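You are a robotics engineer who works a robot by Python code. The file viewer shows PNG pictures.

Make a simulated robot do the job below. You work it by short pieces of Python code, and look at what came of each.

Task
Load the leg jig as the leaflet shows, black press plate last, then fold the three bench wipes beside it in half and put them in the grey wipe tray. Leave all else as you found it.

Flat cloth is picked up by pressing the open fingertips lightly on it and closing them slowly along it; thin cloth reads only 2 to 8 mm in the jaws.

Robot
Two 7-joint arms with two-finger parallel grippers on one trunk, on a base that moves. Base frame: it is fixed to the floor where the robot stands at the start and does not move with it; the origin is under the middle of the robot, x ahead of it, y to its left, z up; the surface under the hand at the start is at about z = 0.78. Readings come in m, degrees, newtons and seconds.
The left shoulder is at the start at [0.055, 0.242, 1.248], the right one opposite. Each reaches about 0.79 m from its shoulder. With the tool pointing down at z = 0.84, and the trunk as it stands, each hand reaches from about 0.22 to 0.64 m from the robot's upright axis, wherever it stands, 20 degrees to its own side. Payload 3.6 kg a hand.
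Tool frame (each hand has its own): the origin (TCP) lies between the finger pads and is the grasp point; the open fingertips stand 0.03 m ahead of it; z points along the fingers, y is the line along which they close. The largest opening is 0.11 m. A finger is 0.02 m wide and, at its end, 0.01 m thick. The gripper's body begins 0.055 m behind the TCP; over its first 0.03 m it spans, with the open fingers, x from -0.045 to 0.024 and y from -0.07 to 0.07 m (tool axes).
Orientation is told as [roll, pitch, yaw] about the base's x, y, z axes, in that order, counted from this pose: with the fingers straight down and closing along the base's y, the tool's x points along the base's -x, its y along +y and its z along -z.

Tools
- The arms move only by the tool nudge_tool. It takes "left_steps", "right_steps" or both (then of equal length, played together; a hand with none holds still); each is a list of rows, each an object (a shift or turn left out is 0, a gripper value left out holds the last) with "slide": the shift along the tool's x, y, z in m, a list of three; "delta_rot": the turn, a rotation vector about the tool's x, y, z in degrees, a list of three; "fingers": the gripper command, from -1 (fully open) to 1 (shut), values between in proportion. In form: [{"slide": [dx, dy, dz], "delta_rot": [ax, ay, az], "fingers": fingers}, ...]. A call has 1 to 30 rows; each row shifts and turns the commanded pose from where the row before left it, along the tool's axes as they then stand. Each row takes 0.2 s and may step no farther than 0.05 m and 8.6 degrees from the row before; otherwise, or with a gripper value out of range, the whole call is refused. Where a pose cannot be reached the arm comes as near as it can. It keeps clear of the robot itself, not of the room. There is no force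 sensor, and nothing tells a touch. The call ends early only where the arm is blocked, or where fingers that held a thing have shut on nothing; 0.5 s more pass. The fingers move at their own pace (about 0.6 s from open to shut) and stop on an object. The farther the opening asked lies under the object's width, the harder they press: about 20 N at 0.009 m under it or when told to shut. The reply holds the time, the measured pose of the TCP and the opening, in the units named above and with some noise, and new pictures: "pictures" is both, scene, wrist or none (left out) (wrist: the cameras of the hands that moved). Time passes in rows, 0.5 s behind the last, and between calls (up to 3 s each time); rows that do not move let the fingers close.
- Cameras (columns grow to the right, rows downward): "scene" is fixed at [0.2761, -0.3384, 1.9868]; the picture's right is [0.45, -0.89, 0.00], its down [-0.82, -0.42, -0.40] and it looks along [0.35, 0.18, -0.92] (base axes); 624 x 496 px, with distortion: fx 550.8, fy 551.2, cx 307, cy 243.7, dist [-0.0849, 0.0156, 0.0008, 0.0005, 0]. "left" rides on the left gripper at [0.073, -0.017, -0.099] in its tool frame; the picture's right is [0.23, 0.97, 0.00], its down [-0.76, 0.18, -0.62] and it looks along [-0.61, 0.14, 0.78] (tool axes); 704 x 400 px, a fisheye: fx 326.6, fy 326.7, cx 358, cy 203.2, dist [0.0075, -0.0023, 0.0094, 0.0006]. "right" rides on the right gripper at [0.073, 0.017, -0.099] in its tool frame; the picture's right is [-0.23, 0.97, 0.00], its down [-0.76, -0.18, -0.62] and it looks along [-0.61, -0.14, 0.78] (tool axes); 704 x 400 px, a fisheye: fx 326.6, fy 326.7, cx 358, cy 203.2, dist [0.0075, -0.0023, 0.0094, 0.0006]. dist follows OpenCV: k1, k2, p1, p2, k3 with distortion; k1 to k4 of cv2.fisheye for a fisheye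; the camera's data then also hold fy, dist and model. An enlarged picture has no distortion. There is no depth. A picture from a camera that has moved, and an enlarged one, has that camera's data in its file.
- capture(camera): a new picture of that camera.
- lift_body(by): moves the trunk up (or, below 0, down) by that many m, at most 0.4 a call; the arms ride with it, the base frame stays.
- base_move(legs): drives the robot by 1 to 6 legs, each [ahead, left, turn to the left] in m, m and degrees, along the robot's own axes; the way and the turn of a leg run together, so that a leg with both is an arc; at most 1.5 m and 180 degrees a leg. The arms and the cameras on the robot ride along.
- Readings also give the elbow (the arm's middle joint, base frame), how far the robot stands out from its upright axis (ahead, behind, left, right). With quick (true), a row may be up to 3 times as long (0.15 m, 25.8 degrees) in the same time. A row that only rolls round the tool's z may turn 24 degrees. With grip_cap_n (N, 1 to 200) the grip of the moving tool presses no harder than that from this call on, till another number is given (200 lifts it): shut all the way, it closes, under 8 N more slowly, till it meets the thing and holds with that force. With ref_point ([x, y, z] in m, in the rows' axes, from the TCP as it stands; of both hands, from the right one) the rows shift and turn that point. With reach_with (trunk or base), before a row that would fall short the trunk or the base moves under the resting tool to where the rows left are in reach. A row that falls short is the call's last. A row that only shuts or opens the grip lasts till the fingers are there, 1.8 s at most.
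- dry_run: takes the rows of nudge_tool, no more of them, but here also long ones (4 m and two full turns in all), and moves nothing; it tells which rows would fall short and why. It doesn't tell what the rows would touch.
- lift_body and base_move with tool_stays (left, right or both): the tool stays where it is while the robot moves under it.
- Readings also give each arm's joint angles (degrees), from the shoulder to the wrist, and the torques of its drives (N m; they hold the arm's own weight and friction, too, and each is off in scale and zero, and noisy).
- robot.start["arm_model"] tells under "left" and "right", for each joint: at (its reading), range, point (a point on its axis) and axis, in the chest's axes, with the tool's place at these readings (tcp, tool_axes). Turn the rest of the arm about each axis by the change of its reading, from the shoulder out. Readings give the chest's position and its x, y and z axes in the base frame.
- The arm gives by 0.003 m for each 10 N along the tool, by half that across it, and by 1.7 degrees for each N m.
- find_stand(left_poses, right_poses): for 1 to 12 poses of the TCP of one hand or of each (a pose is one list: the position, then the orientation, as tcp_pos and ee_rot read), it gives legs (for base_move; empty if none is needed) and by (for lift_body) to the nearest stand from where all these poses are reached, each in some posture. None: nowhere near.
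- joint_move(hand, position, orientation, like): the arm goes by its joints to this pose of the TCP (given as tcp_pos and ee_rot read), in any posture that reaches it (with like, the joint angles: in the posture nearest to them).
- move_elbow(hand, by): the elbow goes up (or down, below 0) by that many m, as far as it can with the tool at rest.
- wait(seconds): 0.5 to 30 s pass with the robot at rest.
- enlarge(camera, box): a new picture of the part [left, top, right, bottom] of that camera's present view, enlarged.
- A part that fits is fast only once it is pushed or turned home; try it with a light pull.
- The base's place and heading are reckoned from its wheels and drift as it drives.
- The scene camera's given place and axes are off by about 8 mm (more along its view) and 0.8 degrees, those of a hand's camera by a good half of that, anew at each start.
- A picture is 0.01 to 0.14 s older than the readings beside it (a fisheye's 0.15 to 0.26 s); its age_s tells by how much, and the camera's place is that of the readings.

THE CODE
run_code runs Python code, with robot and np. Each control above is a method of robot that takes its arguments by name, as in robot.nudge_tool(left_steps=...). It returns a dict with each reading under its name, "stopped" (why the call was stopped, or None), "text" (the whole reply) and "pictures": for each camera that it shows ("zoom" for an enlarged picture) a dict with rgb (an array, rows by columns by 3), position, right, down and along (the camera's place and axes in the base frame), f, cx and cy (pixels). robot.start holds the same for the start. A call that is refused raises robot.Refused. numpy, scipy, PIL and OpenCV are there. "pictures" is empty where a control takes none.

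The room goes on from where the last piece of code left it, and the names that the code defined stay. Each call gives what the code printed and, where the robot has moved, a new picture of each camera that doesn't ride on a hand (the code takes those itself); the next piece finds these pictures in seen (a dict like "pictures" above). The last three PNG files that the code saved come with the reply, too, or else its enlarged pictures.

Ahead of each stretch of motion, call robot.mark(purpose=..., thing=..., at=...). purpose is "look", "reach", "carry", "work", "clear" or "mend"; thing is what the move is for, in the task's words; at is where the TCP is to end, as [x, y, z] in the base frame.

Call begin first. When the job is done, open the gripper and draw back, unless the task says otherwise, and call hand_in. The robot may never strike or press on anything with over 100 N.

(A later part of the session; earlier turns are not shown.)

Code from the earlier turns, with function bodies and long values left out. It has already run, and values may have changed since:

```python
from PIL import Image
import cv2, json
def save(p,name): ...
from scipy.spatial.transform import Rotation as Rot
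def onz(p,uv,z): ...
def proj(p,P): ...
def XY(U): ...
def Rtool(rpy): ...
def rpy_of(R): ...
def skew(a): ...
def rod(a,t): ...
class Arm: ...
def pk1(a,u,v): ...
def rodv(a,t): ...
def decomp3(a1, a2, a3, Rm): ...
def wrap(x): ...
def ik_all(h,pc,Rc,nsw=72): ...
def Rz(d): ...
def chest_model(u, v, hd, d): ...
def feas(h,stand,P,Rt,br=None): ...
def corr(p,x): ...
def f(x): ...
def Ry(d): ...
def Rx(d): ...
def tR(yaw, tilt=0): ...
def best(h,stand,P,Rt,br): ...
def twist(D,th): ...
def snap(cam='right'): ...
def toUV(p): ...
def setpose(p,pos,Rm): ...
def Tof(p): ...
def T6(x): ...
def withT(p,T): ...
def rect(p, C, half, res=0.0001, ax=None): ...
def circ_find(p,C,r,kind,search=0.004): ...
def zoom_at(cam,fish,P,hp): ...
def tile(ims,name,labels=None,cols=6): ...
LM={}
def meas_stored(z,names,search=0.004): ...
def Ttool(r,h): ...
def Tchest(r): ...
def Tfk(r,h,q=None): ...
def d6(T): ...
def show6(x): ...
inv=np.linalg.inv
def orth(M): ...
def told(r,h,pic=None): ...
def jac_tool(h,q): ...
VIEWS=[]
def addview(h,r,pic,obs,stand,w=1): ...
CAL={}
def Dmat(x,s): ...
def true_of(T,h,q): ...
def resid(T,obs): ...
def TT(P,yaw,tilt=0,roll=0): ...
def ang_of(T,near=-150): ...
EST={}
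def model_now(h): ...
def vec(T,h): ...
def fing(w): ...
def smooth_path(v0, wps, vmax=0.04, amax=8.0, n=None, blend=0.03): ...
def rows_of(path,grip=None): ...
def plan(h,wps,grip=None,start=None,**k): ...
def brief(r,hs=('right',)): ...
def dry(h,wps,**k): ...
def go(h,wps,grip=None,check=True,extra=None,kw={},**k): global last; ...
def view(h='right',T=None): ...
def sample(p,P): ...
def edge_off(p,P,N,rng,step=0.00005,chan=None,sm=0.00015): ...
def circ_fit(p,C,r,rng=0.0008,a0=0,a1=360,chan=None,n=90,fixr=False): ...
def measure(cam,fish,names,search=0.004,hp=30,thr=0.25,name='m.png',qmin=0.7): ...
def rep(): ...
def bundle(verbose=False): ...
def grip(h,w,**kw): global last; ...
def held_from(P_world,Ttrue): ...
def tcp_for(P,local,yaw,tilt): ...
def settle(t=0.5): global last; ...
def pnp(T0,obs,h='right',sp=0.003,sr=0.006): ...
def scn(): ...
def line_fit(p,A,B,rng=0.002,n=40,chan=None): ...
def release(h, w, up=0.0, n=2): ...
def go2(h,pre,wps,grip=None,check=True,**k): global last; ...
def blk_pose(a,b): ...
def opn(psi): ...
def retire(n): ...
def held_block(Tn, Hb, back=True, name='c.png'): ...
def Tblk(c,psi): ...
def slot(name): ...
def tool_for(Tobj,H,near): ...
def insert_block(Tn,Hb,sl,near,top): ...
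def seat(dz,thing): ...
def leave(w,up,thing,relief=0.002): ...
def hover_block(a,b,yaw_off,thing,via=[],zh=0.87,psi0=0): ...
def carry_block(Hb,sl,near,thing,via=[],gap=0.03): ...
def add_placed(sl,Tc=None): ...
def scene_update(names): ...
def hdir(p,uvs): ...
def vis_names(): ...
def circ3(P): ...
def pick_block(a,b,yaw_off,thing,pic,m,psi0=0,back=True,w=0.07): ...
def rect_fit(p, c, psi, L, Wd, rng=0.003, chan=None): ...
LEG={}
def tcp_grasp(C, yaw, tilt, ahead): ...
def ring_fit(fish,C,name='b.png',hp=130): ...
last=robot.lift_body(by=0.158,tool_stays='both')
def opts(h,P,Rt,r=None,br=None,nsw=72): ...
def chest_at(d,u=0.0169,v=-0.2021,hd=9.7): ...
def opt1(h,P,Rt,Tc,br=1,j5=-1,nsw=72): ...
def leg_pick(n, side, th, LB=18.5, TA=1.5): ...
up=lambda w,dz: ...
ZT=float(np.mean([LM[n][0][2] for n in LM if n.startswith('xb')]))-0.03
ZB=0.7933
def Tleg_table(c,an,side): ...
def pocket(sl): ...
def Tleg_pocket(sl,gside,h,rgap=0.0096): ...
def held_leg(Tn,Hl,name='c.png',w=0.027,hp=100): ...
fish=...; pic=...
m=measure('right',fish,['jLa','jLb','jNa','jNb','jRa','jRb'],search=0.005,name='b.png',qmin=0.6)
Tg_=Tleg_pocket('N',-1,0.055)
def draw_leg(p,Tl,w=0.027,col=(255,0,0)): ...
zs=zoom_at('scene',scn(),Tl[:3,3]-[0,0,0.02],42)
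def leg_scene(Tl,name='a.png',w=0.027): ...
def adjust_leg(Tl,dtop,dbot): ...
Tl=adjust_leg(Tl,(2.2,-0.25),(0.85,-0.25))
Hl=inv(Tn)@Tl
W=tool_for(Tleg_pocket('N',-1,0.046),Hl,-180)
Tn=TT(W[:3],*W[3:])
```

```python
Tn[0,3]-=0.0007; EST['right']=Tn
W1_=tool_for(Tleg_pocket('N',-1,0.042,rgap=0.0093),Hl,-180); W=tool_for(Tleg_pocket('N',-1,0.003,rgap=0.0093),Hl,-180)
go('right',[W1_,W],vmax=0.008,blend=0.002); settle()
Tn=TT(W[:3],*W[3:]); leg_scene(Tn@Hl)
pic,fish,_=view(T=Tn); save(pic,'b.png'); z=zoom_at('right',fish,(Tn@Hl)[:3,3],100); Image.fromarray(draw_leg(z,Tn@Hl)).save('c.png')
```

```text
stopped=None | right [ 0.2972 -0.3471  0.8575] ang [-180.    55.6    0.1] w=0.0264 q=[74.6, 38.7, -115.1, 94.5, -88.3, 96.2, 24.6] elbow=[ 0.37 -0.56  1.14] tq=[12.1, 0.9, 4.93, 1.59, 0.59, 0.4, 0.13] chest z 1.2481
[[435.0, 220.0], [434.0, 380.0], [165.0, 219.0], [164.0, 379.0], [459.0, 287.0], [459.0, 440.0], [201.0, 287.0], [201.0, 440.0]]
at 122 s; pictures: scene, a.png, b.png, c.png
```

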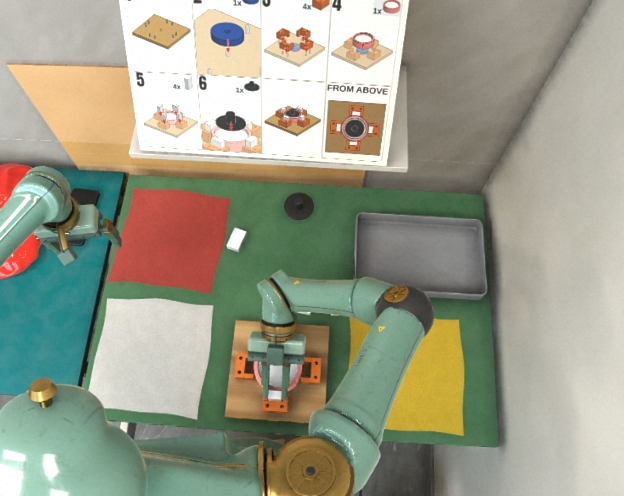

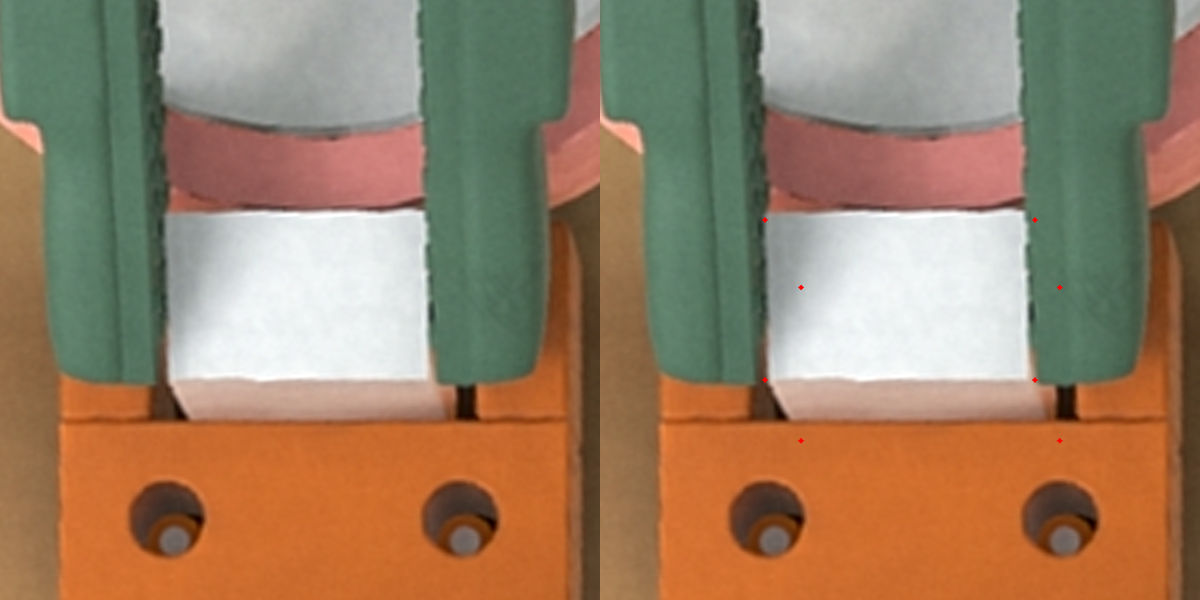

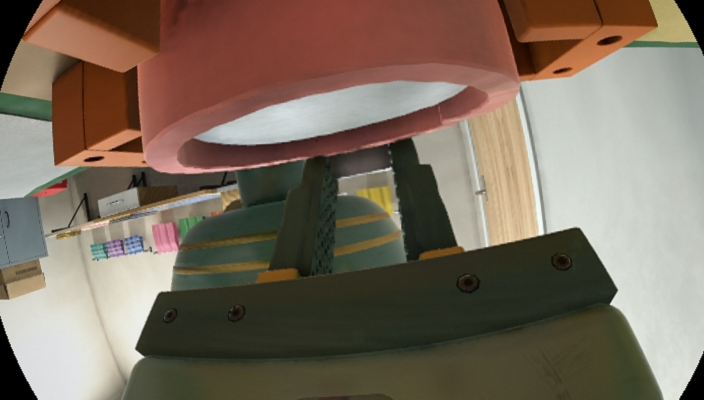

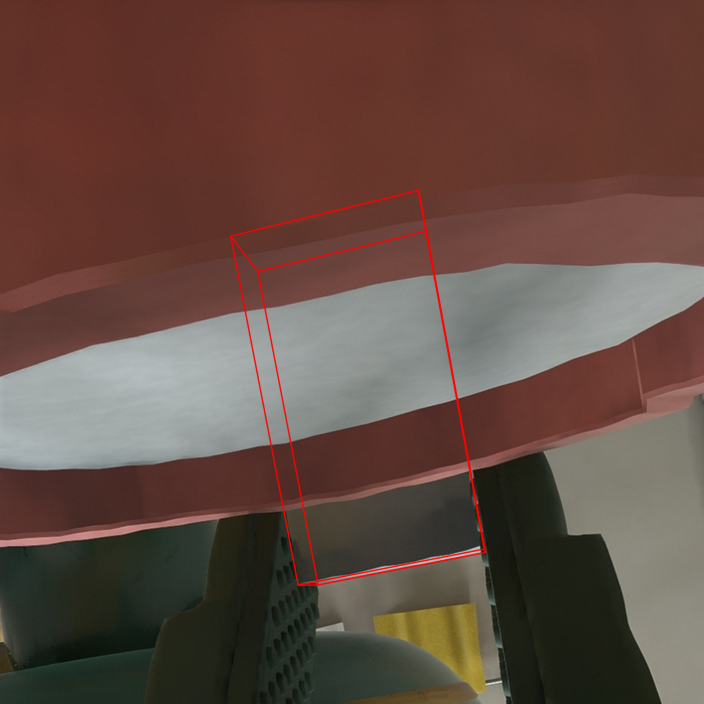

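```python
leave(0.044,0.03,'white leg in the near pocket',relief=0.0)
def hover_leg(n,side,th,thing,via,LB=18.5,TA=1.5,w=0.044,dz=0.05):
    W=leg_pick(n,side,th,LB,TA); t=dry('right',via+[up(W,dz),W],blend=0.05)
    if 'short' in t: raise RuntimeError(t)
    robot.mark(purpose='reach',thing=thing,at=[float(x) for x in XY(W[:3])])
    go('right',via+[up(W,dz)],grip=w,blend=0.05); settle()
    pic,fish,Tt=view(); save(pic,'a.png'); c=np.r_[LEG[n][0][:2],ZT+0.016]
    z=zoom_at('right',fish,c,85); im,P=rect(z,c,0.04,0.0002); Image.fromarray(im).save('b.png')
    f_=rect_fit(z,c,LEG[n][1],0.05,0.03); print(f_,LEG[n]); return pic,fish,Tt,f_
pic,fish,Tt,f_=hover_leg('leg3',1,32,'white leg for the left pocket',[(0.33,-0.354,0.897,-181,52),(0.47,-0.388,0.892,-186,37)])
m=measure('right',fish,[n for n in LM if n[0]=='j' and n!='jD'],search=0.005,name='c.png'); print(resid(Tof(fish),m))
```

```text
stopped=None | right [ 0.2964 -0.3472  0.888 ] ang [-180.1   55.5    0.2] w=0.0444 q=[77.9, 41.3, -114.3, 99.9, -88.0, 97.8, 27.2] elbow=[ 0.37 -0.58  1.16] tq=[12.17, 0.47, 4.96, 1.1, 0.62, 0.53, -0.01] chest z 1.2481
10 every row is in reach
stopped=None | right [ 0.5265 -0.3979  0.8623] ang [-186.9   32.    -0.3] w=0.0444 q=[82.4, 31.0, -113.8, 54.1, -92.6, 101.9, 1.4] elbow=[ 0.4  -0.52  1.17] tq=[17.43, 1.15, 4.94, -1.38, 0.08, 0.27, 0.08] chest z 1.2481
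(array([ 0.4917, -0.395 ,  0.7951]), np.float64(-7.4580890022405075), np.float64(0.05018211196422248), np.float64(0.030305614883055648), [0.7, 0.95, 1.0, 1.0]) [array([ 0.4946, -0.3958,  0.7948]), -7.495857238769531]
{'jFb': [-1.22, 0.31]}
at 126 s; pictures: scene, a.png, b.png, c.png
```

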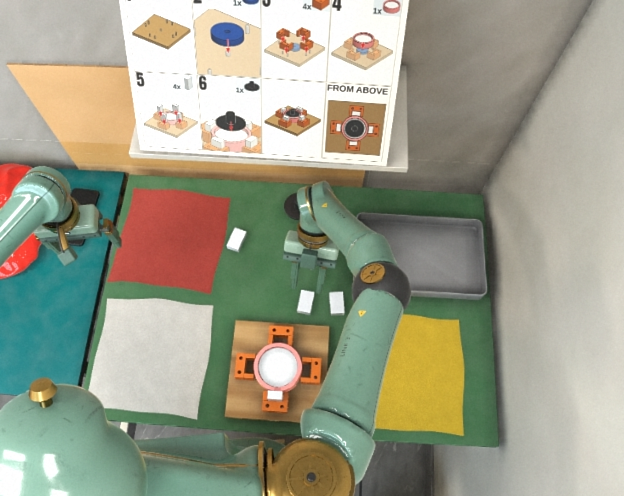

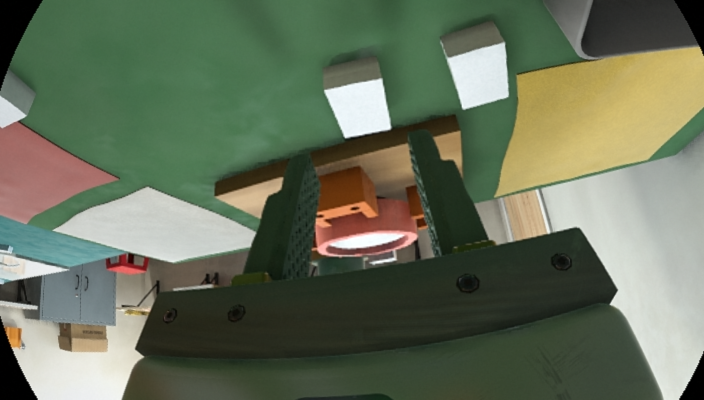

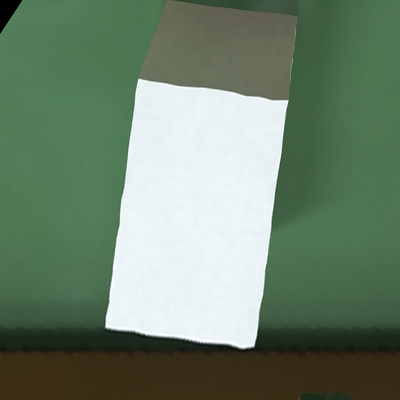

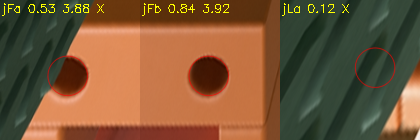

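```python
LT=0.017
for n in ('leg1','leg3','leg4'):
    c=LEG[n][0]; o=CAL['Tsc'][:3,3]; LEG[n][0]=o+(c-o)*(ZT+LT-o[2])/(c[2]-o[2])
def Tleg_pocket(sl,gside,h,rgap=0.0098):
    cb,out=pocket(sl); g=gside*out; T=np.eye(4); T[:3,0]=[0,0,-1]; T[:3,2]=g; T[:3,1]=np.cross(g,T[:3,0]); P=cb-(0.010+rgap)*out+LT/2*g; P[2]=ZB+0.025+h; T[:3,3]=P; return T
def leg_corners(Tl,w=0.027): return (np.array([[x,y,z_,1] for x in(-.025,.025) for y in(-w/2,w/2) for z_ in(0,-LT)])@Tl.T)[:,:3]
def draw_leg(p,Tl,w=0.027,col=(255,0,0)):
    im=p['rgb'].copy(); uv=proj(p,leg_corners(Tl,w))
    for i in range(8):
        for j in (1,2,4):
            if not i&j: cv2.line(im,tuple((uv[i]*16).astype(int)),tuple((uv[i|j]*16).astype(int)),col,1,cv2.LINE_AA,4)
    return im
def leg_scene(Tl,name='a.png',w=0.027):
    top=(Tl@[-.025,0,-LT/2,1])[:3]; zs=zoom_at('scene',scn(),top-[0,0,0.02],42); im,P=rect(zs,top,0.03,0.0001)
    Q=onz(zs,proj(zs,leg_corners(Tl,w)),top[2]); px=np.c_[299.5-(Q[:,1]-top[1])/0.0001,299.5-(Q[:,0]-top[0])/0.0001]; im2=im.copy()
    for p_ in px: cv2.circle(im2,tuple((p_*16).astype(int)),32,(255,0,0),-1,cv2.LINE_AA,4)
    print(np.round(px,0).tolist()); tile([im,im2],name,cols=2)
def leg_register(n,Tt,wz=0.5):
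    pic,fish,_=view(T=Tt); c=LEG[n][0]; z=zoom_at('right',fish,c,100); f_=rect_fit(z,c,LEG[n][1],0.05,0.03); e=f_[0]-c; print('leg seen off by',np.round(e*1000,2),f_[1]-LEG[n][1],f_[2:])
    o=fish['position']; d=(c-o)/np.linalg.norm(c-o); e=e-d*(e@d); Tn=Tt.copy(); Tn[:3,3]-=e; return Tn
Tn=leg_register('leg3',Tt); EST['right']=Tn
W=leg_pick('leg3',1,32); go('right',[W],vmax=0.015); settle()
pic,fish,Tt=view(); Tn=leg_register('leg3',Tt); print(vec(Tn,'right'),W)
grip('right',0.026); settle()
pic,fish,_=view(T=Tn); save(pic,'a.png'); z=zoom_at('right',fish,LEG['leg3'][0],100)
c_,an_,L_,W_,q_=rect_fit(z,LEG['leg3'][0],LEG['leg3'][1],0.05,0.027); print(c_,an_,L_,W_,q_)
Hl=inv(Tn)@Tleg_table(c_,an_,1); print(Hl); Image.fromarray(draw_leg(z,Tn@Hl)).save('b.png')
```

```text
leg seen off by [-1.2   0.43  0.  ] 0.024160135029244856 (np.float64(0.04980057928773256), np.float64(0.030064404680814897), [0.725, 0.9, 1.0, 1.0])
stopped=None | right [ 0.5243 -0.399   0.8117] ang [-187.9   32.1    0.3] w=0.0444 q=[75.3, 25.2, -113.4, 41.7, -91.5, 99.9, -3.2] elbow=[ 0.4  -0.49  1.13] tq=[17.53, 1.75, 3.71, -1.49, 0.19, 0.21, 0.09] chest z 1.248
leg seen off by [-1.45  0.51  0.  ] 0.024506271724849427 (np.float64(0.049765416269127616), np.float64(0.030144457043217568), [0.625, 0.675, 1.0, 1.0])
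[   0.5245   -0.3999    0.8112 -187.8293   31.964     0.3212] [   0.5248   -0.3998    0.8114 -187.4959   32.        0.    ]
stopped=None | right [ 0.5245 -0.3991  0.812 ] ang [-187.8   32.1    0.3] w=0.0276 q=[75.4, 25.3, -113.4, 41.9, -91.6, 99.8, -3.1] elbow=[ 0.4  -0.49  1.13] tq=[17.06, 0.98, 3.66, -1.94, 0.13, 0.35, 0.06] chest z 1.2481
[ 0.4923 -0.3952  0.7961] -7.69899005761274 0.050366247344549364 0.025972322221059906 [0.575, 0.575, 1.0, 0.875]
[[-0.8484  0.0019 -0.5294 -0.0196]
 [-0.0007  1.      0.0048 -0.0005]
 [ 0.5294  0.0044 -0.8484  0.03  ]
 [ 0.      0.      0.      1.    ]]
at 129 s; pictures: scene, a.png, b.png
```

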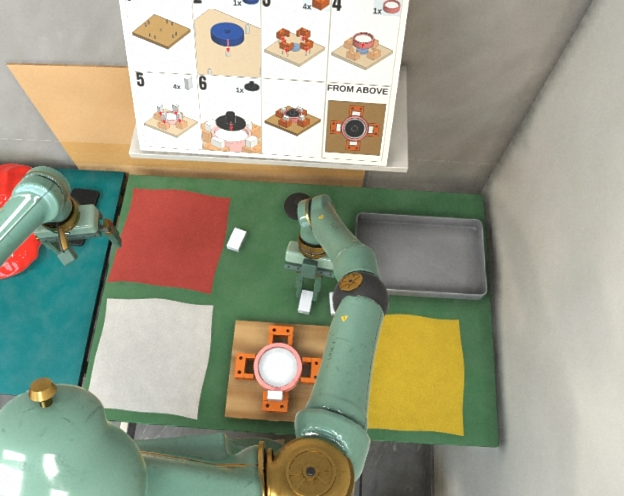

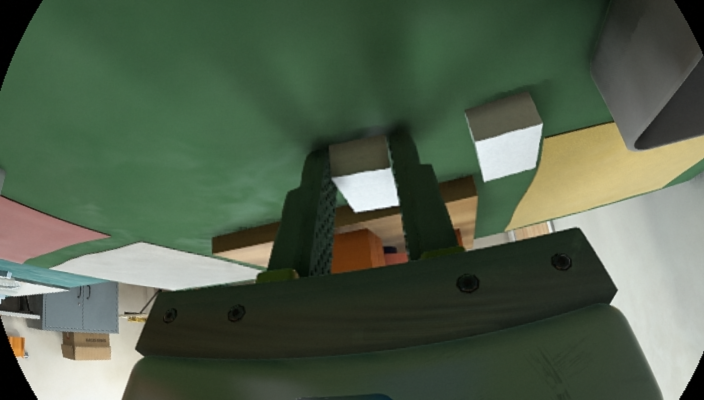

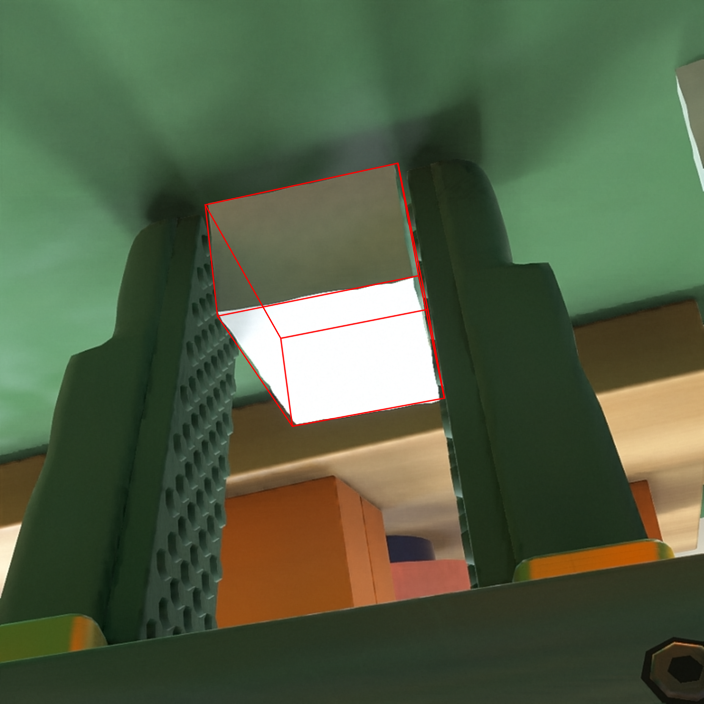

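```python
def carry_leg(Hl,sl,gside,near,thing,via,h=0.053):
    Wh=tool_for(Tleg_pocket(sl,gside,h),Hl,near); Wf=tool_for(Tleg_pocket(sl,gside,0.0),Hl,near); print(Wh)
    v=vec(model_now('right'),'right'); wps=[(v[0],v[1],0.865,*v[3:])]+via+[Wh]
    t=dry('right',wps+[Wf],blend=0.04)
    if 'short' in t: raise RuntimeError(t)
    robot.mark(purpose='carry',thing=thing,at=[float(x) for x in XY(Wf[:3])])
    go('right',wps,blend=0.04); settle(); pic,fish,Tt=view(); save(pic,'c.png')
    m=measure('right',fish,[n for n in LM if n[0]=='j' and n!='jD'],search=0.005,name=None); print(resid(Tof(fish),m))
    addview('right',last,pic,m,1); bundle(); rep(); Tn=VIEWS[-1]['true']
    pic,fish,_=view(T=Tn); Tl=Tn@Hl; z=zoom_at('right',fish,Tl[:3,3],100); Image.fromarray(draw_leg(z,Tl)).save('b.png'); leg_scene(Tl); leg_err(Tl,sl,gside,h)
    return Tn,z
def leg_err(Tl,sl,gside,h):
    Tg_=Tleg_pocket(sl,gside,h); print('leg err',show6(np.r_[Tl[:3,3]-Tg_[:3,3],Rot.from_matrix(Tl[:3,:3]@Tg_[:3,:3].T).as_rotvec()]))
Tn,z=carry_leg(Hl,'L',1,-270,'white leg into the left pocket',[(0.44,-0.34,0.922,-228,-12)])
```

```text
[   0.3354   -0.2635    0.9038 -270.1081  -58.0358    0.075 ]
20 every row is in reach
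stopped=None | right [ 0.3347 -0.2641  0.9035] ang [-269.4  -57.9    0.6] w=0.0266 q=[85.7, -5.3, -126.5, 90.8, -137.3, 141.5, 144.6] elbow=[ 0.4  -0.33  1.18] tq=[13.24, -0.76, 5.59, 0.54, 0.16, 0.43, 0.05] chest z 1.2476
{'jFa': [0.02, -1.21], 'jFb': [-0.04, -1.15], 'jLb': [0.0, -1.19], 'jNa': [-0.12, -1.26], 'jNb': [-0.14, -1.26], 'jRa': [-0.1, -0.95], 'jRb': [-0.09, -0.99]}
Xr mm [-2.57 -0.74 -3.61] deg [0.33 0.28 0.06] q [-0.07  0.22 -0.12 -0.1   0.22 -0.15 -0.07] D [-0.      0.0015  0.0043] B [-0.0006 -0.001  -0.0001  0.0046  0.0042]
e mm [-0.62 -0.04 -0.71] deg [0.   0.04 0.02] true [ 0.3343 -0.2633  0.9039] {'jFa': [0.01, -0.01], 'jFb': [0.0, -0.0], 'jLb': [0.0, 0.0], 'jNa': [-0.0, -0.02], 'jNb': [-0.0, -0.02], 'jRa': [-0.01, 0.02], 'jRb': [-0.01, 0.03]}
[[214.0, 165.0], [384.0, 164.0], [215.0, 435.0], [385.0, 434.0], [277.0, 266.0], [439.0, 265.0], [278.0, 524.0], [440.0, 523.0]]
leg err mm [-1.32  0.13  0.07] deg [-0.1   0.28  0.15]
at 134 s; pictures: scene, c.png, b.png, a.png
```

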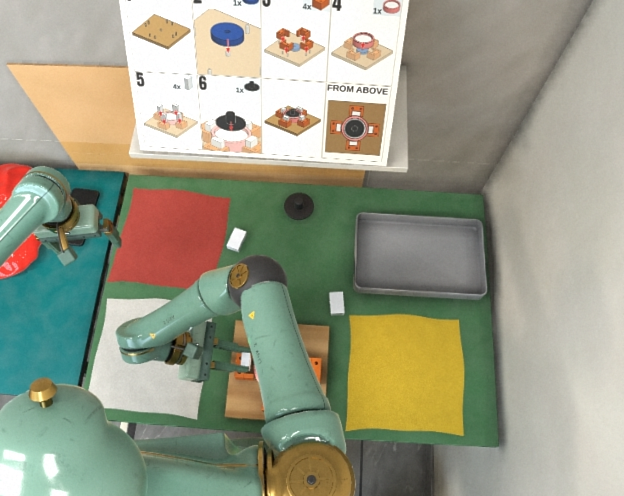

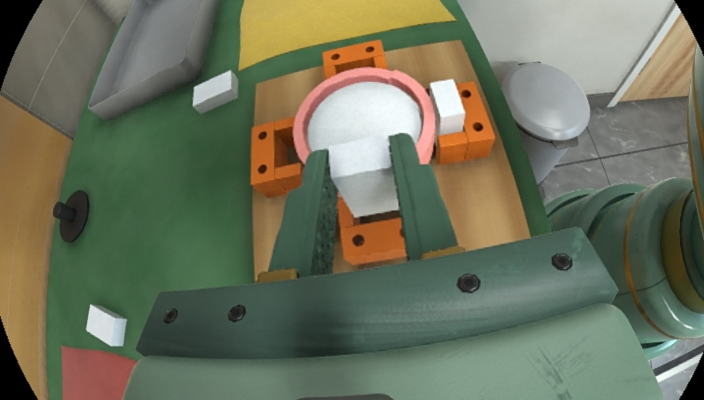

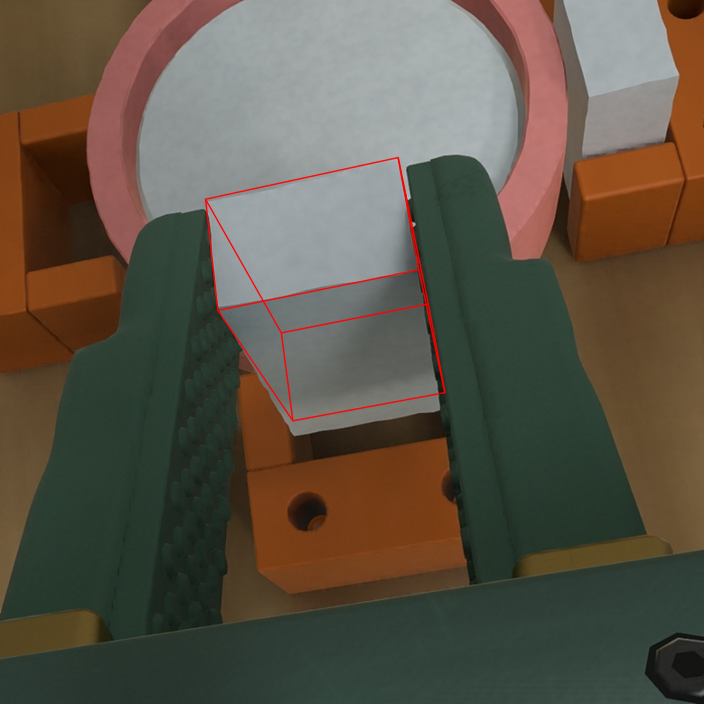

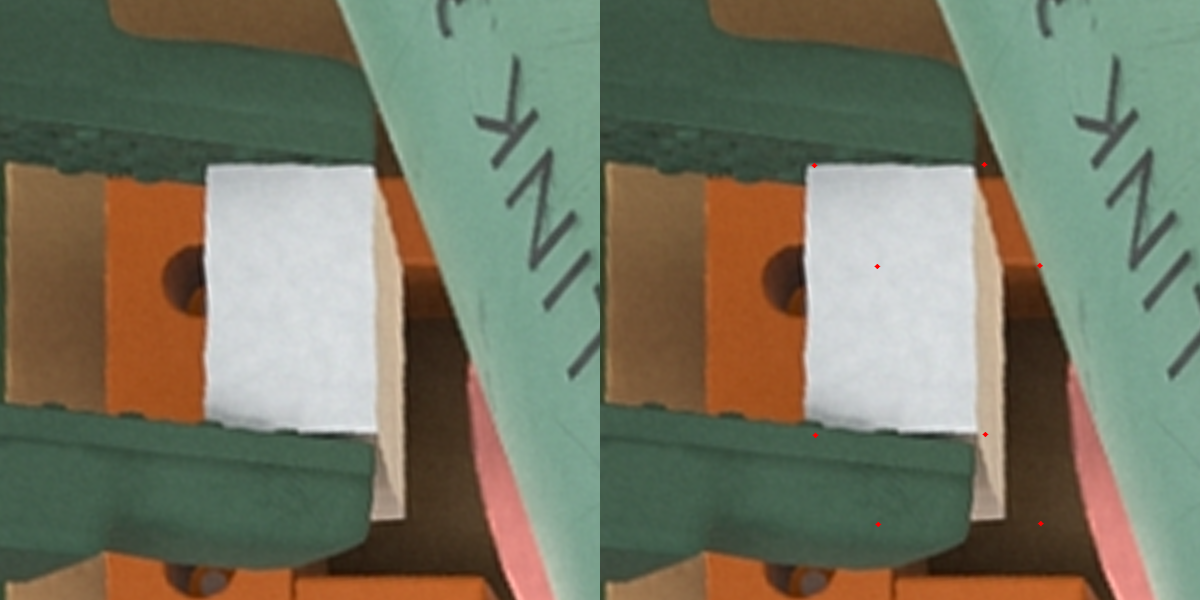

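```python
Tl=adjust_leg(Tn@Hl,(0.1,0.9),(0.35,3.6)); Hl=inv(Tn)@Tl; EST['right']=Tn
def lower_leg(Hl,sl,gside,near,hs,rgap=0.0098,vmax=0.008):
    Ws=[tool_for(Tleg_pocket(sl,gside,h,rgap),Hl,near) for h in hs]; print(Ws[-1])
    go('right',Ws,vmax=vmax,blend=0.002); settle(); pic,fish,Tt=view()
    m=measure('right',fish,[n for n in LM if n[0]=='j' and n!='jD'],search=0.004,name=None); print(list(m))
    Tn=pnp(Tt,m,sp=0.001,sr=0.002) if len(m)>=2 else TT(Ws[-1][:3],*Ws[-1][3:])
    pic,fish,_=view(T=Tn); Tl=Tn@Hl; z=zoom_at('right',fish,Tl[:3,3],100); Image.fromarray(draw_leg(z,Tl)).save('b.png'); leg_scene(Tl); leg_err(Tl,sl,gside,hs[-1]); return Tn
Tn=lower_leg(Hl,'L',1,-270,[0.046],vmax=0.005)
```

```text
[   0.3354   -0.264     0.8961 -269.6163  -61.1283    0.6711]
stopped=None | right [ 0.3367 -0.2649  0.8957] ang [-269.6  -61.     0.4] w=0.0266 q=[84.8, -7.6, -129.3, 86.9, -136.7, 142.4, 142.6] elbow=[ 0.39 -0.32  1.17] tq=[12.97, -2.01, 4.78, 0.41, 0.16, 0.36, 0.07] chest z 1.2476
['jFa', 'jFb', 'jLb', 'jNa', 'jNb', 'jRa', 'jRb']
pnp d mm [-0.7  -0.04 -0.71] deg [0.06 0.01 0.  ] sd [0.12 0.11 0.07] max res 0.017
[[214.0, 165.0], [384.0, 164.0], [215.0, 435.0], [385.0, 434.0], [275.0, 263.0], [437.0, 262.0], [276.0, 521.0], [438.0, 520.0]]
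leg err mm [ 0.91 -0.41 -0.7 ] deg [ 0.06 -0.11  0.15]
at 136 s; pictures: scene, b.png, a.png
```

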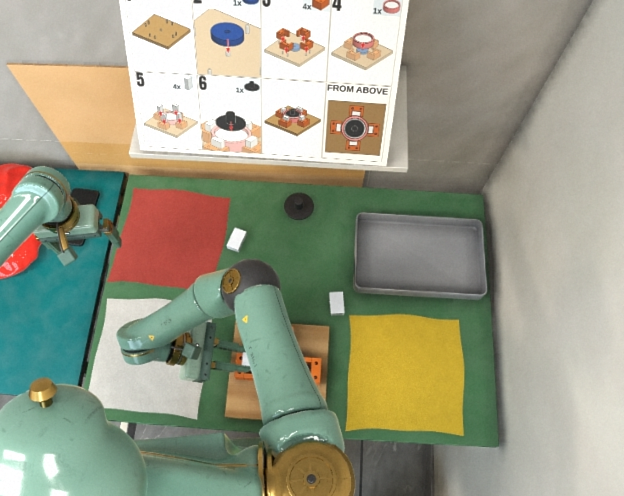

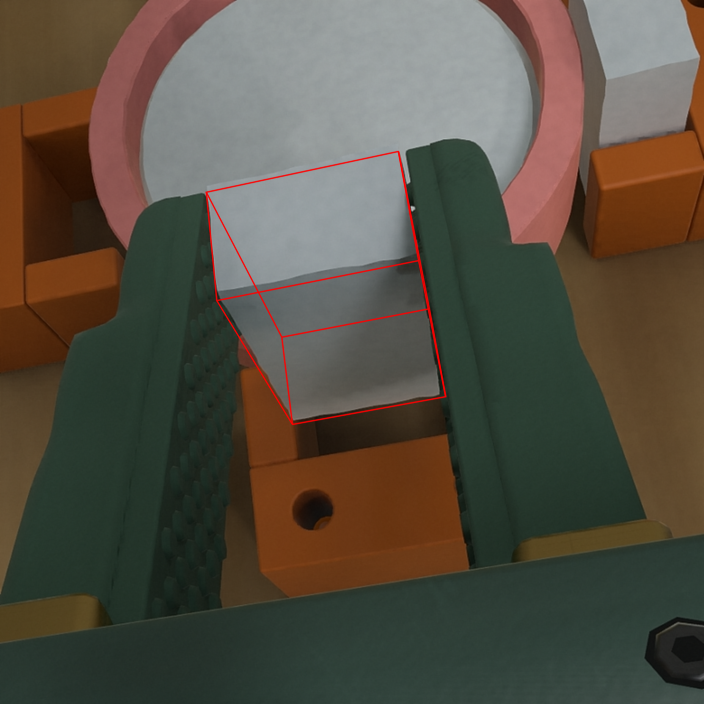

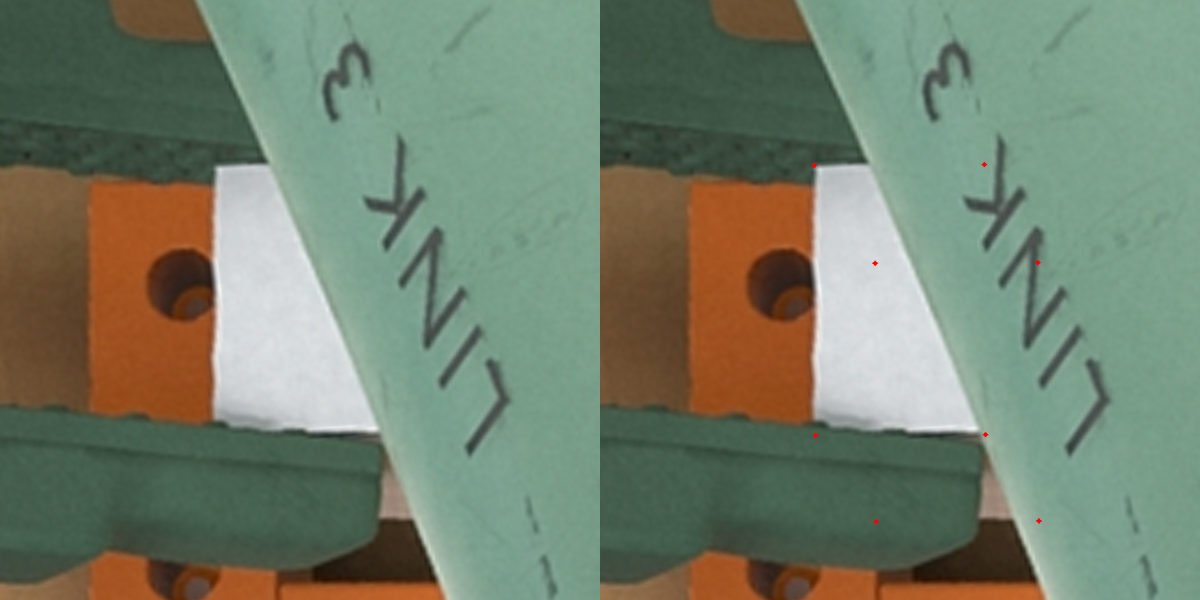

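```python
EST['right']=Tn
Tn=lower_leg(Hl,'L',1,-270,[0.042,0.0015])
```

```text
[   0.3354   -0.264     0.8516 -269.6163  -61.1283    0.6711]
stopped=None | right [ 0.3353 -0.2653  0.8521] ang [-269.7  -61.     0.5] w=0.0266 q=[78.4, -9.3, -131.9, 79.1, -138.4, 138.7, 142.4] elbow=[ 0.38 -0.31  1.14] tq=[12.98, -2.02, 4.4, 0.29, 0.14, 0.34, 0.1] chest z 1.2476
['jFa', 'jFb', 'jNa', 'jNb', 'jRa', 'jRb']
pnp d mm [-0.71 -0.22 -0.69] deg [ 0.04  0.02 -0.01] sd [0.09 0.17 0.09] max res 0.026
[[214.0, 165.0], [384.0, 164.0], [215.0, 435.0], [385.0, 434.0], [272.0, 259.0], [435.0, 258.0], [273.0, 518.0], [436.0, 517.0]]
leg err mm [-0.08 -0.77  0.33] deg [ 0.1  -0.09  0.14]
at 138 s; pictures: scene, b.png, a.png
```

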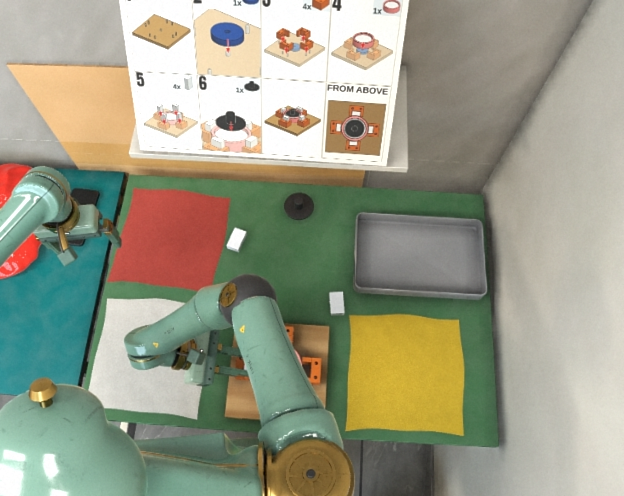

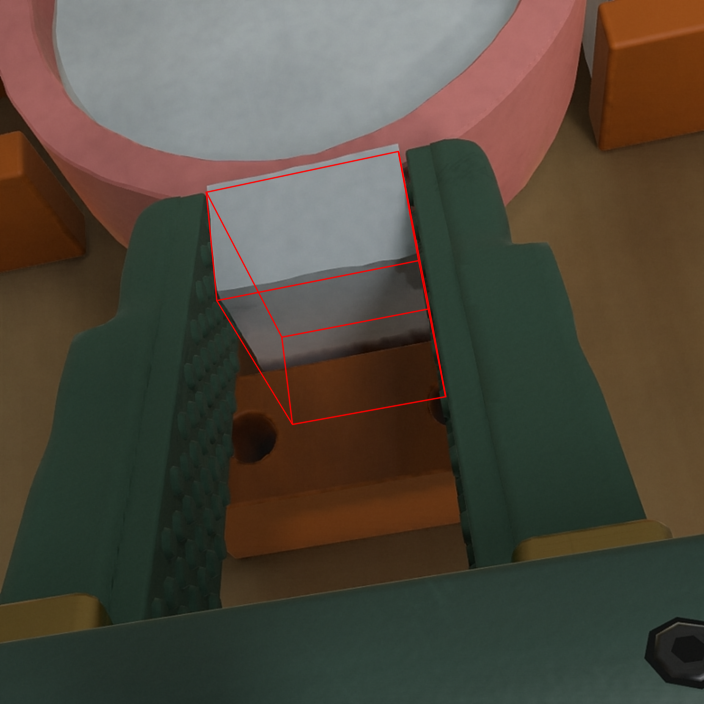

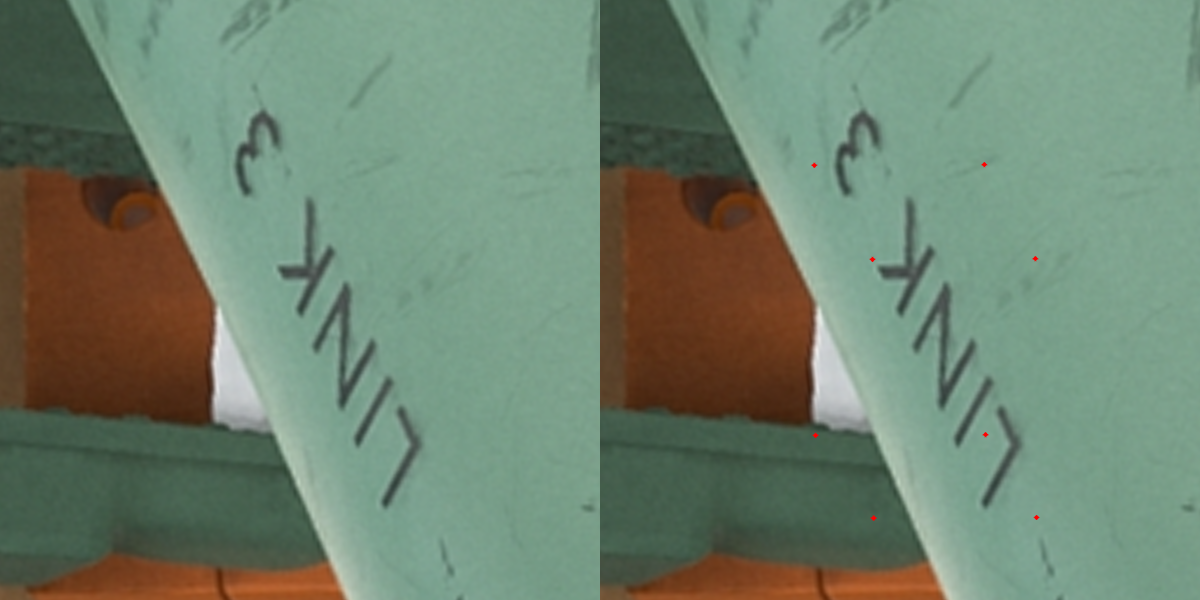

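```python
leave(0.042,0.03,'white leg in the left pocket',relief=0.0)
pic,fish,Tt,f_=hover_leg('leg4',1,32,'white leg for the right pocket',[(0.36,-0.285,0.905,-258,-50),(0.47,-0.40,0.905,-200,8)],w=0.038)
```

```text
stopped=None | right [ 0.3355 -0.2643  0.8827] ang [-270.   -61.2    0.4] w=0.0416 q=[82.9, -8.4, -130.3, 84.4, -136.6, 141.2, 142.8] elbow=[ 0.39 -0.32  1.16] tq=[13.56, -1.74, 4.4, 0.0, 0.31, 0.51, 0.0] chest z 1.2476
21 every row is in reach
stopped=None | right [ 0.5268 -0.4618  0.8606] ang [-173.    31.7   -0.5] w=0.0376 q=[87.1, 32.6, -126.4, 53.8, -89.7, 100.4, -15.6] elbow=[ 0.4  -0.53  1.19] tq=[17.45, 0.93, 3.95, -1.92, 0.05, 0.2, 0.08] chest z 1.2476
(array([ 0.4933, -0.4662,  0.7951]), np.float64(6.608951118063332), np.float64(0.050096806858499376), np.float64(0.030354887428870922), [0.675, 0.975, 1.0, 1.0]) [array([ 0.4959, -0.4661,  0.7961]), 6.666729927062988]
at 144 s; pictures: scene, a.png, b.png
```

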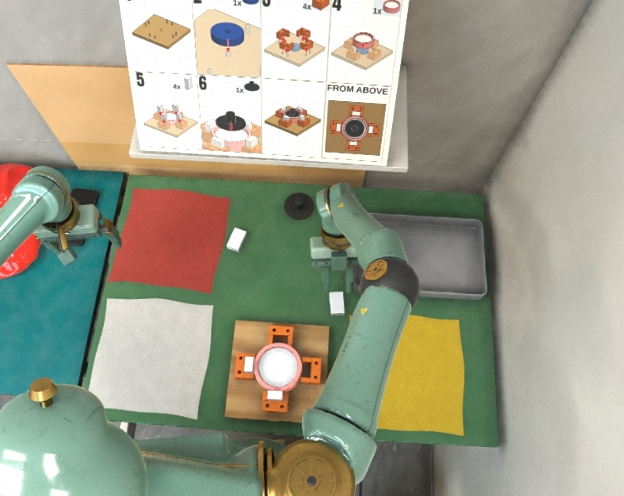

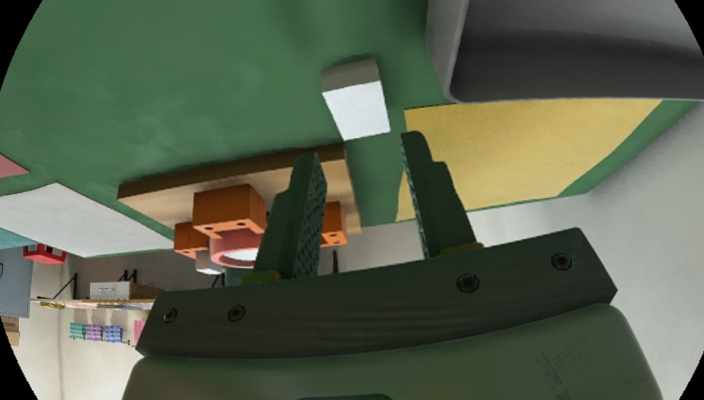

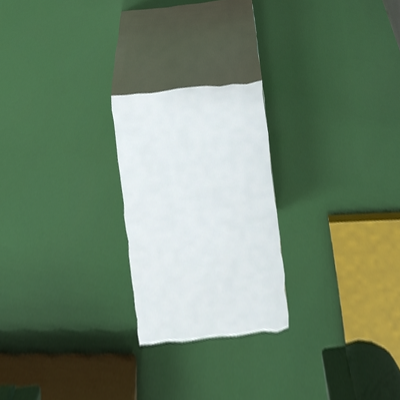

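```python
def pick_leg(n,side,th,Tt,LB=18.5,TA=1.5,cmd=0.026):
    Tn=leg_register(n,Tt); EST['right']=Tn
    W=leg_pick(n,side,th,LB,TA); go('right',[W],vmax=0.015); settle()
    pic,fish,Tt=view(); Tn=leg_register(n,Tt); print(vec(Tn,'right'),W)
    grip('right',cmd); settle(); assert last['right_gripper_width']>cmd-0.001
    pic,fish,_=view(T=Tn); z=zoom_at('right',fish,LEG[n][0],100)
    Tl=Tleg_table(LEG[n][0],LEG[n][1],side); Hl=inv(Tn)@Tl; Hl[1,3]=-0.0003; Image.fromarray(draw_leg(z,Tn@Hl)).save('b.png'); return Hl
Hl=pick_leg('leg4',1,32,Tt)
Tn,z=carry_leg(Hl,'R',1,-90,'white leg into the right pocket',[(0.44,-0.445,0.922,-133,-12)])
```

```text
leg seen off by [-1.3  -0.11  0.  ] -0.05554848300690107 (np.float64(0.04971554867826856), np.float64(0.030092120267286474), [0.725, 0.85, 1.0, 1.0])
stopped=None | right [ 0.5257 -0.4631  0.8125] ang [-173.5   32.4    0.1] w=0.0376 q=[78.7, 26.7, -125.6, 40.6, -88.4, 99.6, -20.6] elbow=[ 0.4  -0.5   1.15] tq=[17.47, 1.6, 3.27, -2.53, 0.07, 0.26, 0.13] chest z 1.2475
leg seen off by [-1.77 -0.25  0.  ] -0.0846465630828952 (np.float64(0.04978504346014988), np.float64(0.030205381698585238), [0.575, 0.65, 1.0, 1.0])
[   0.5262   -0.4634    0.812  -173.4473   32.2175    0.1649] [   0.5266   -0.4625    0.8114 -173.3333   32.        0.    ]
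stopped=None | right [ 0.5263 -0.4627  0.8122] ang [-173.5   32.3    0.2] w=0.0268 q=[78.7, 26.6, -125.6, 40.2, -88.4, 99.6, -20.8] elbow=[ 0.4  -0.5   1.15] tq=[17.12, 1.43, 2.53, -2.51, 0.07, 0.24, 0.09] chest z 1.2476
[  0.336   -0.4319   0.9017 -90.3154 -57.7823  -0.049 ]
20 every row is in reach
stopped=None | right [ 0.3357 -0.4325  0.9019] ang [-90.6 -57.7  -0. ] w=0.0265 q=[81.4, 86.6, -128.7, 116.0, -28.6, 36.5, -135.0] elbow=[ 0.2  -0.73  1.22] tq=[4.7, 2.19, 3.93, 1.88, 0.25, 0.4, 0.12] chest z 1.2488
{'jFa': [0.12, 0.04], 'jFb': [0.09, 0.11], 'jNa': [0.05, 0.2], 'jRb': [-0.05, 0.21]}
Xr mm [-2.55 -0.7  -3.65] deg [0.33 0.27 0.06] q [-0.07  0.21 -0.12 -0.1   0.21 -0.13 -0.07] D [-0.      0.0015  0.0043] B [-0.0006 -0.001  -0.0002  0.0047  0.0043]
e mm [-0.13  0.07 -0.07] deg [ 0.04  0.01 -0.01] true [ 0.3354 -0.4332  0.9016] {'jFa': [0.01, -0.01], 'jFb': [0.01, 0.01], 'jNa': [0.0, -0.01], 'jRb': [-0.01, 0.02]}
[[383.0, 435.0], [213.0, 434.0], [386.0, 165.0], [216.0, 164.0], [385.0, 522.0], [222.0, 521.0], [387.0, 264.0], [224.0, 262.0]]
leg err mm [-0.46 -1.3  -0.19] deg [-0.03 -0.03 -0.27]
at 152 s; pictures: scene, c.png, b.png, a.png
```

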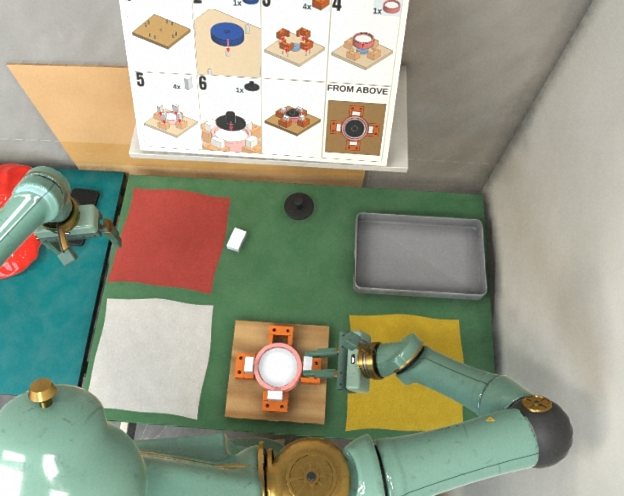

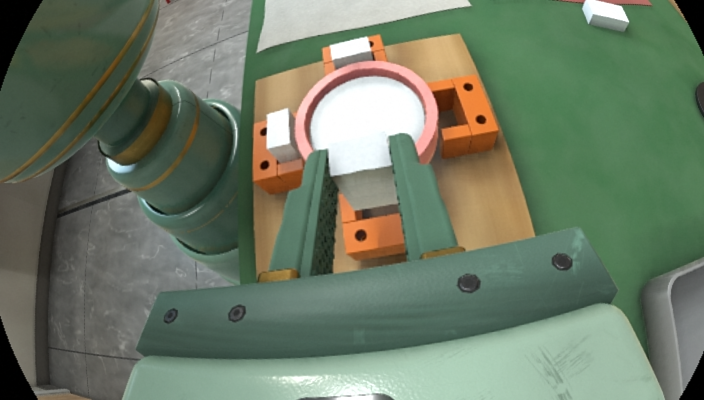

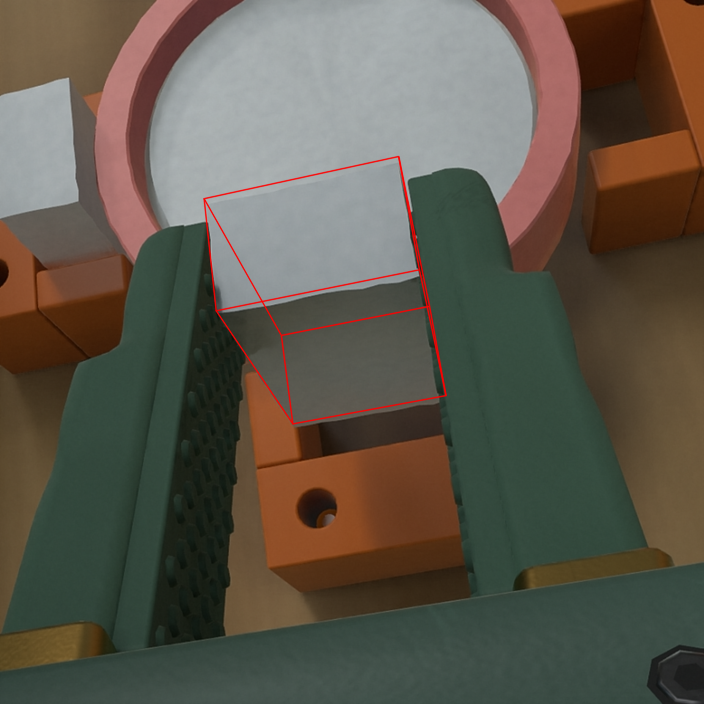

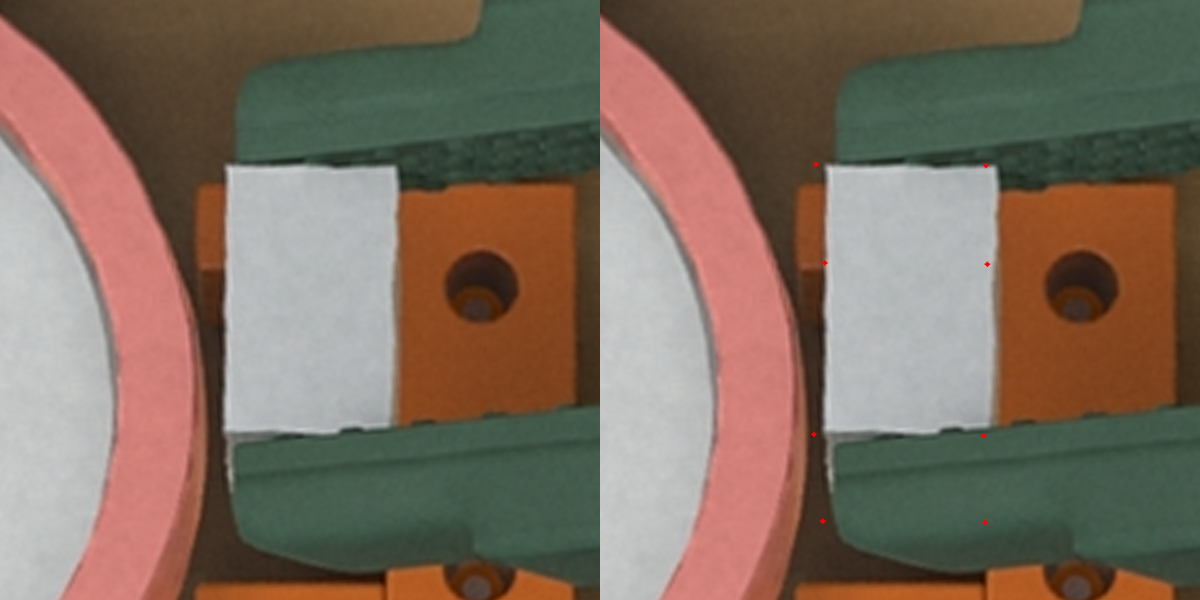

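```python
Tl=adjust_leg(Tn@Hl,(0.1,-1.05),(0.1,-1.1)); Hl=inv(Tn)@Tl; EST['right']=Tn
Tn=lower_leg(Hl,'R',1,-90,[0.046],vmax=0.005)
e=(Tn@Hl)[:3,3]-Tleg_pocket('R',1,0.046)[:3,3]
if np.abs(e[:2]).max()<0.0015:
    EST['right']=Tn; Tn=lower_leg(Hl,'R',1,-90,[0.042,0.001])
```

```text
[  0.3359  -0.4309   0.8947 -90.3559 -57.8396  -0.0502]
stopped=None | right [ 0.3353 -0.4307  0.8951] ang [-90.1 -57.7  -0. ] w=0.0265 q=[80.2, 85.1, -128.6, 114.9, -26.6, 36.2, -137.3] elbow=[ 0.2  -0.73  1.22] tq=[4.99, 2.43, 4.09, 1.96, 0.35, 0.31, 0.01] chest z 1.2488
['jFa', 'jFb', 'jNa', 'jRb']
pnp d mm [-0.21  0.08 -0.29] deg [0.   0.01 0.02] sd [0.18 0.12 0.09] max res 0.013
[[385.0, 434.0], [215.0, 435.0], [384.0, 164.0], [214.0, 165.0], [387.0, 521.0], [224.0, 521.0], [387.0, 263.0], [224.0, 263.0]]
leg err mm [-0.34 -0.59  0.09] deg [-0.09  0.01  0.22]
[  0.3359  -0.4309   0.8497 -90.3559 -57.8396  -0.0502]
stopped=None | right [ 0.3359 -0.4298  0.8497] ang [-90.2 -57.8  -0.1] w=0.0265 q=[65.8, 78.2, -120.5, 107.0, -15.6, 36.0, -150.2] elbow=[ 0.23 -0.72  1.19] tq=[5.73, 5.38, 3.43, 1.64, 0.13, 0.2, 0.11] chest z 1.2485
['jFa', 'jFb', 'jNa']
pnp d mm [-0.22  0.01 -0.28] deg [-0.02 -0.01  0.04] sd [0.15 0.19 0.1 ] max res 0.014
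[[385.0, 434.0], [215.0, 435.0], [384.0, 164.0], [214.0, 165.0], [387.0, 518.0], [224.0, 518.0], [387.0, 259.0], [224.0, 259.0]]
leg err mm [ 0.08  0.27 -0.12] deg [-0.08 -0.01  0.22]
at 156 s; pictures: scene, b.png, a.png
```

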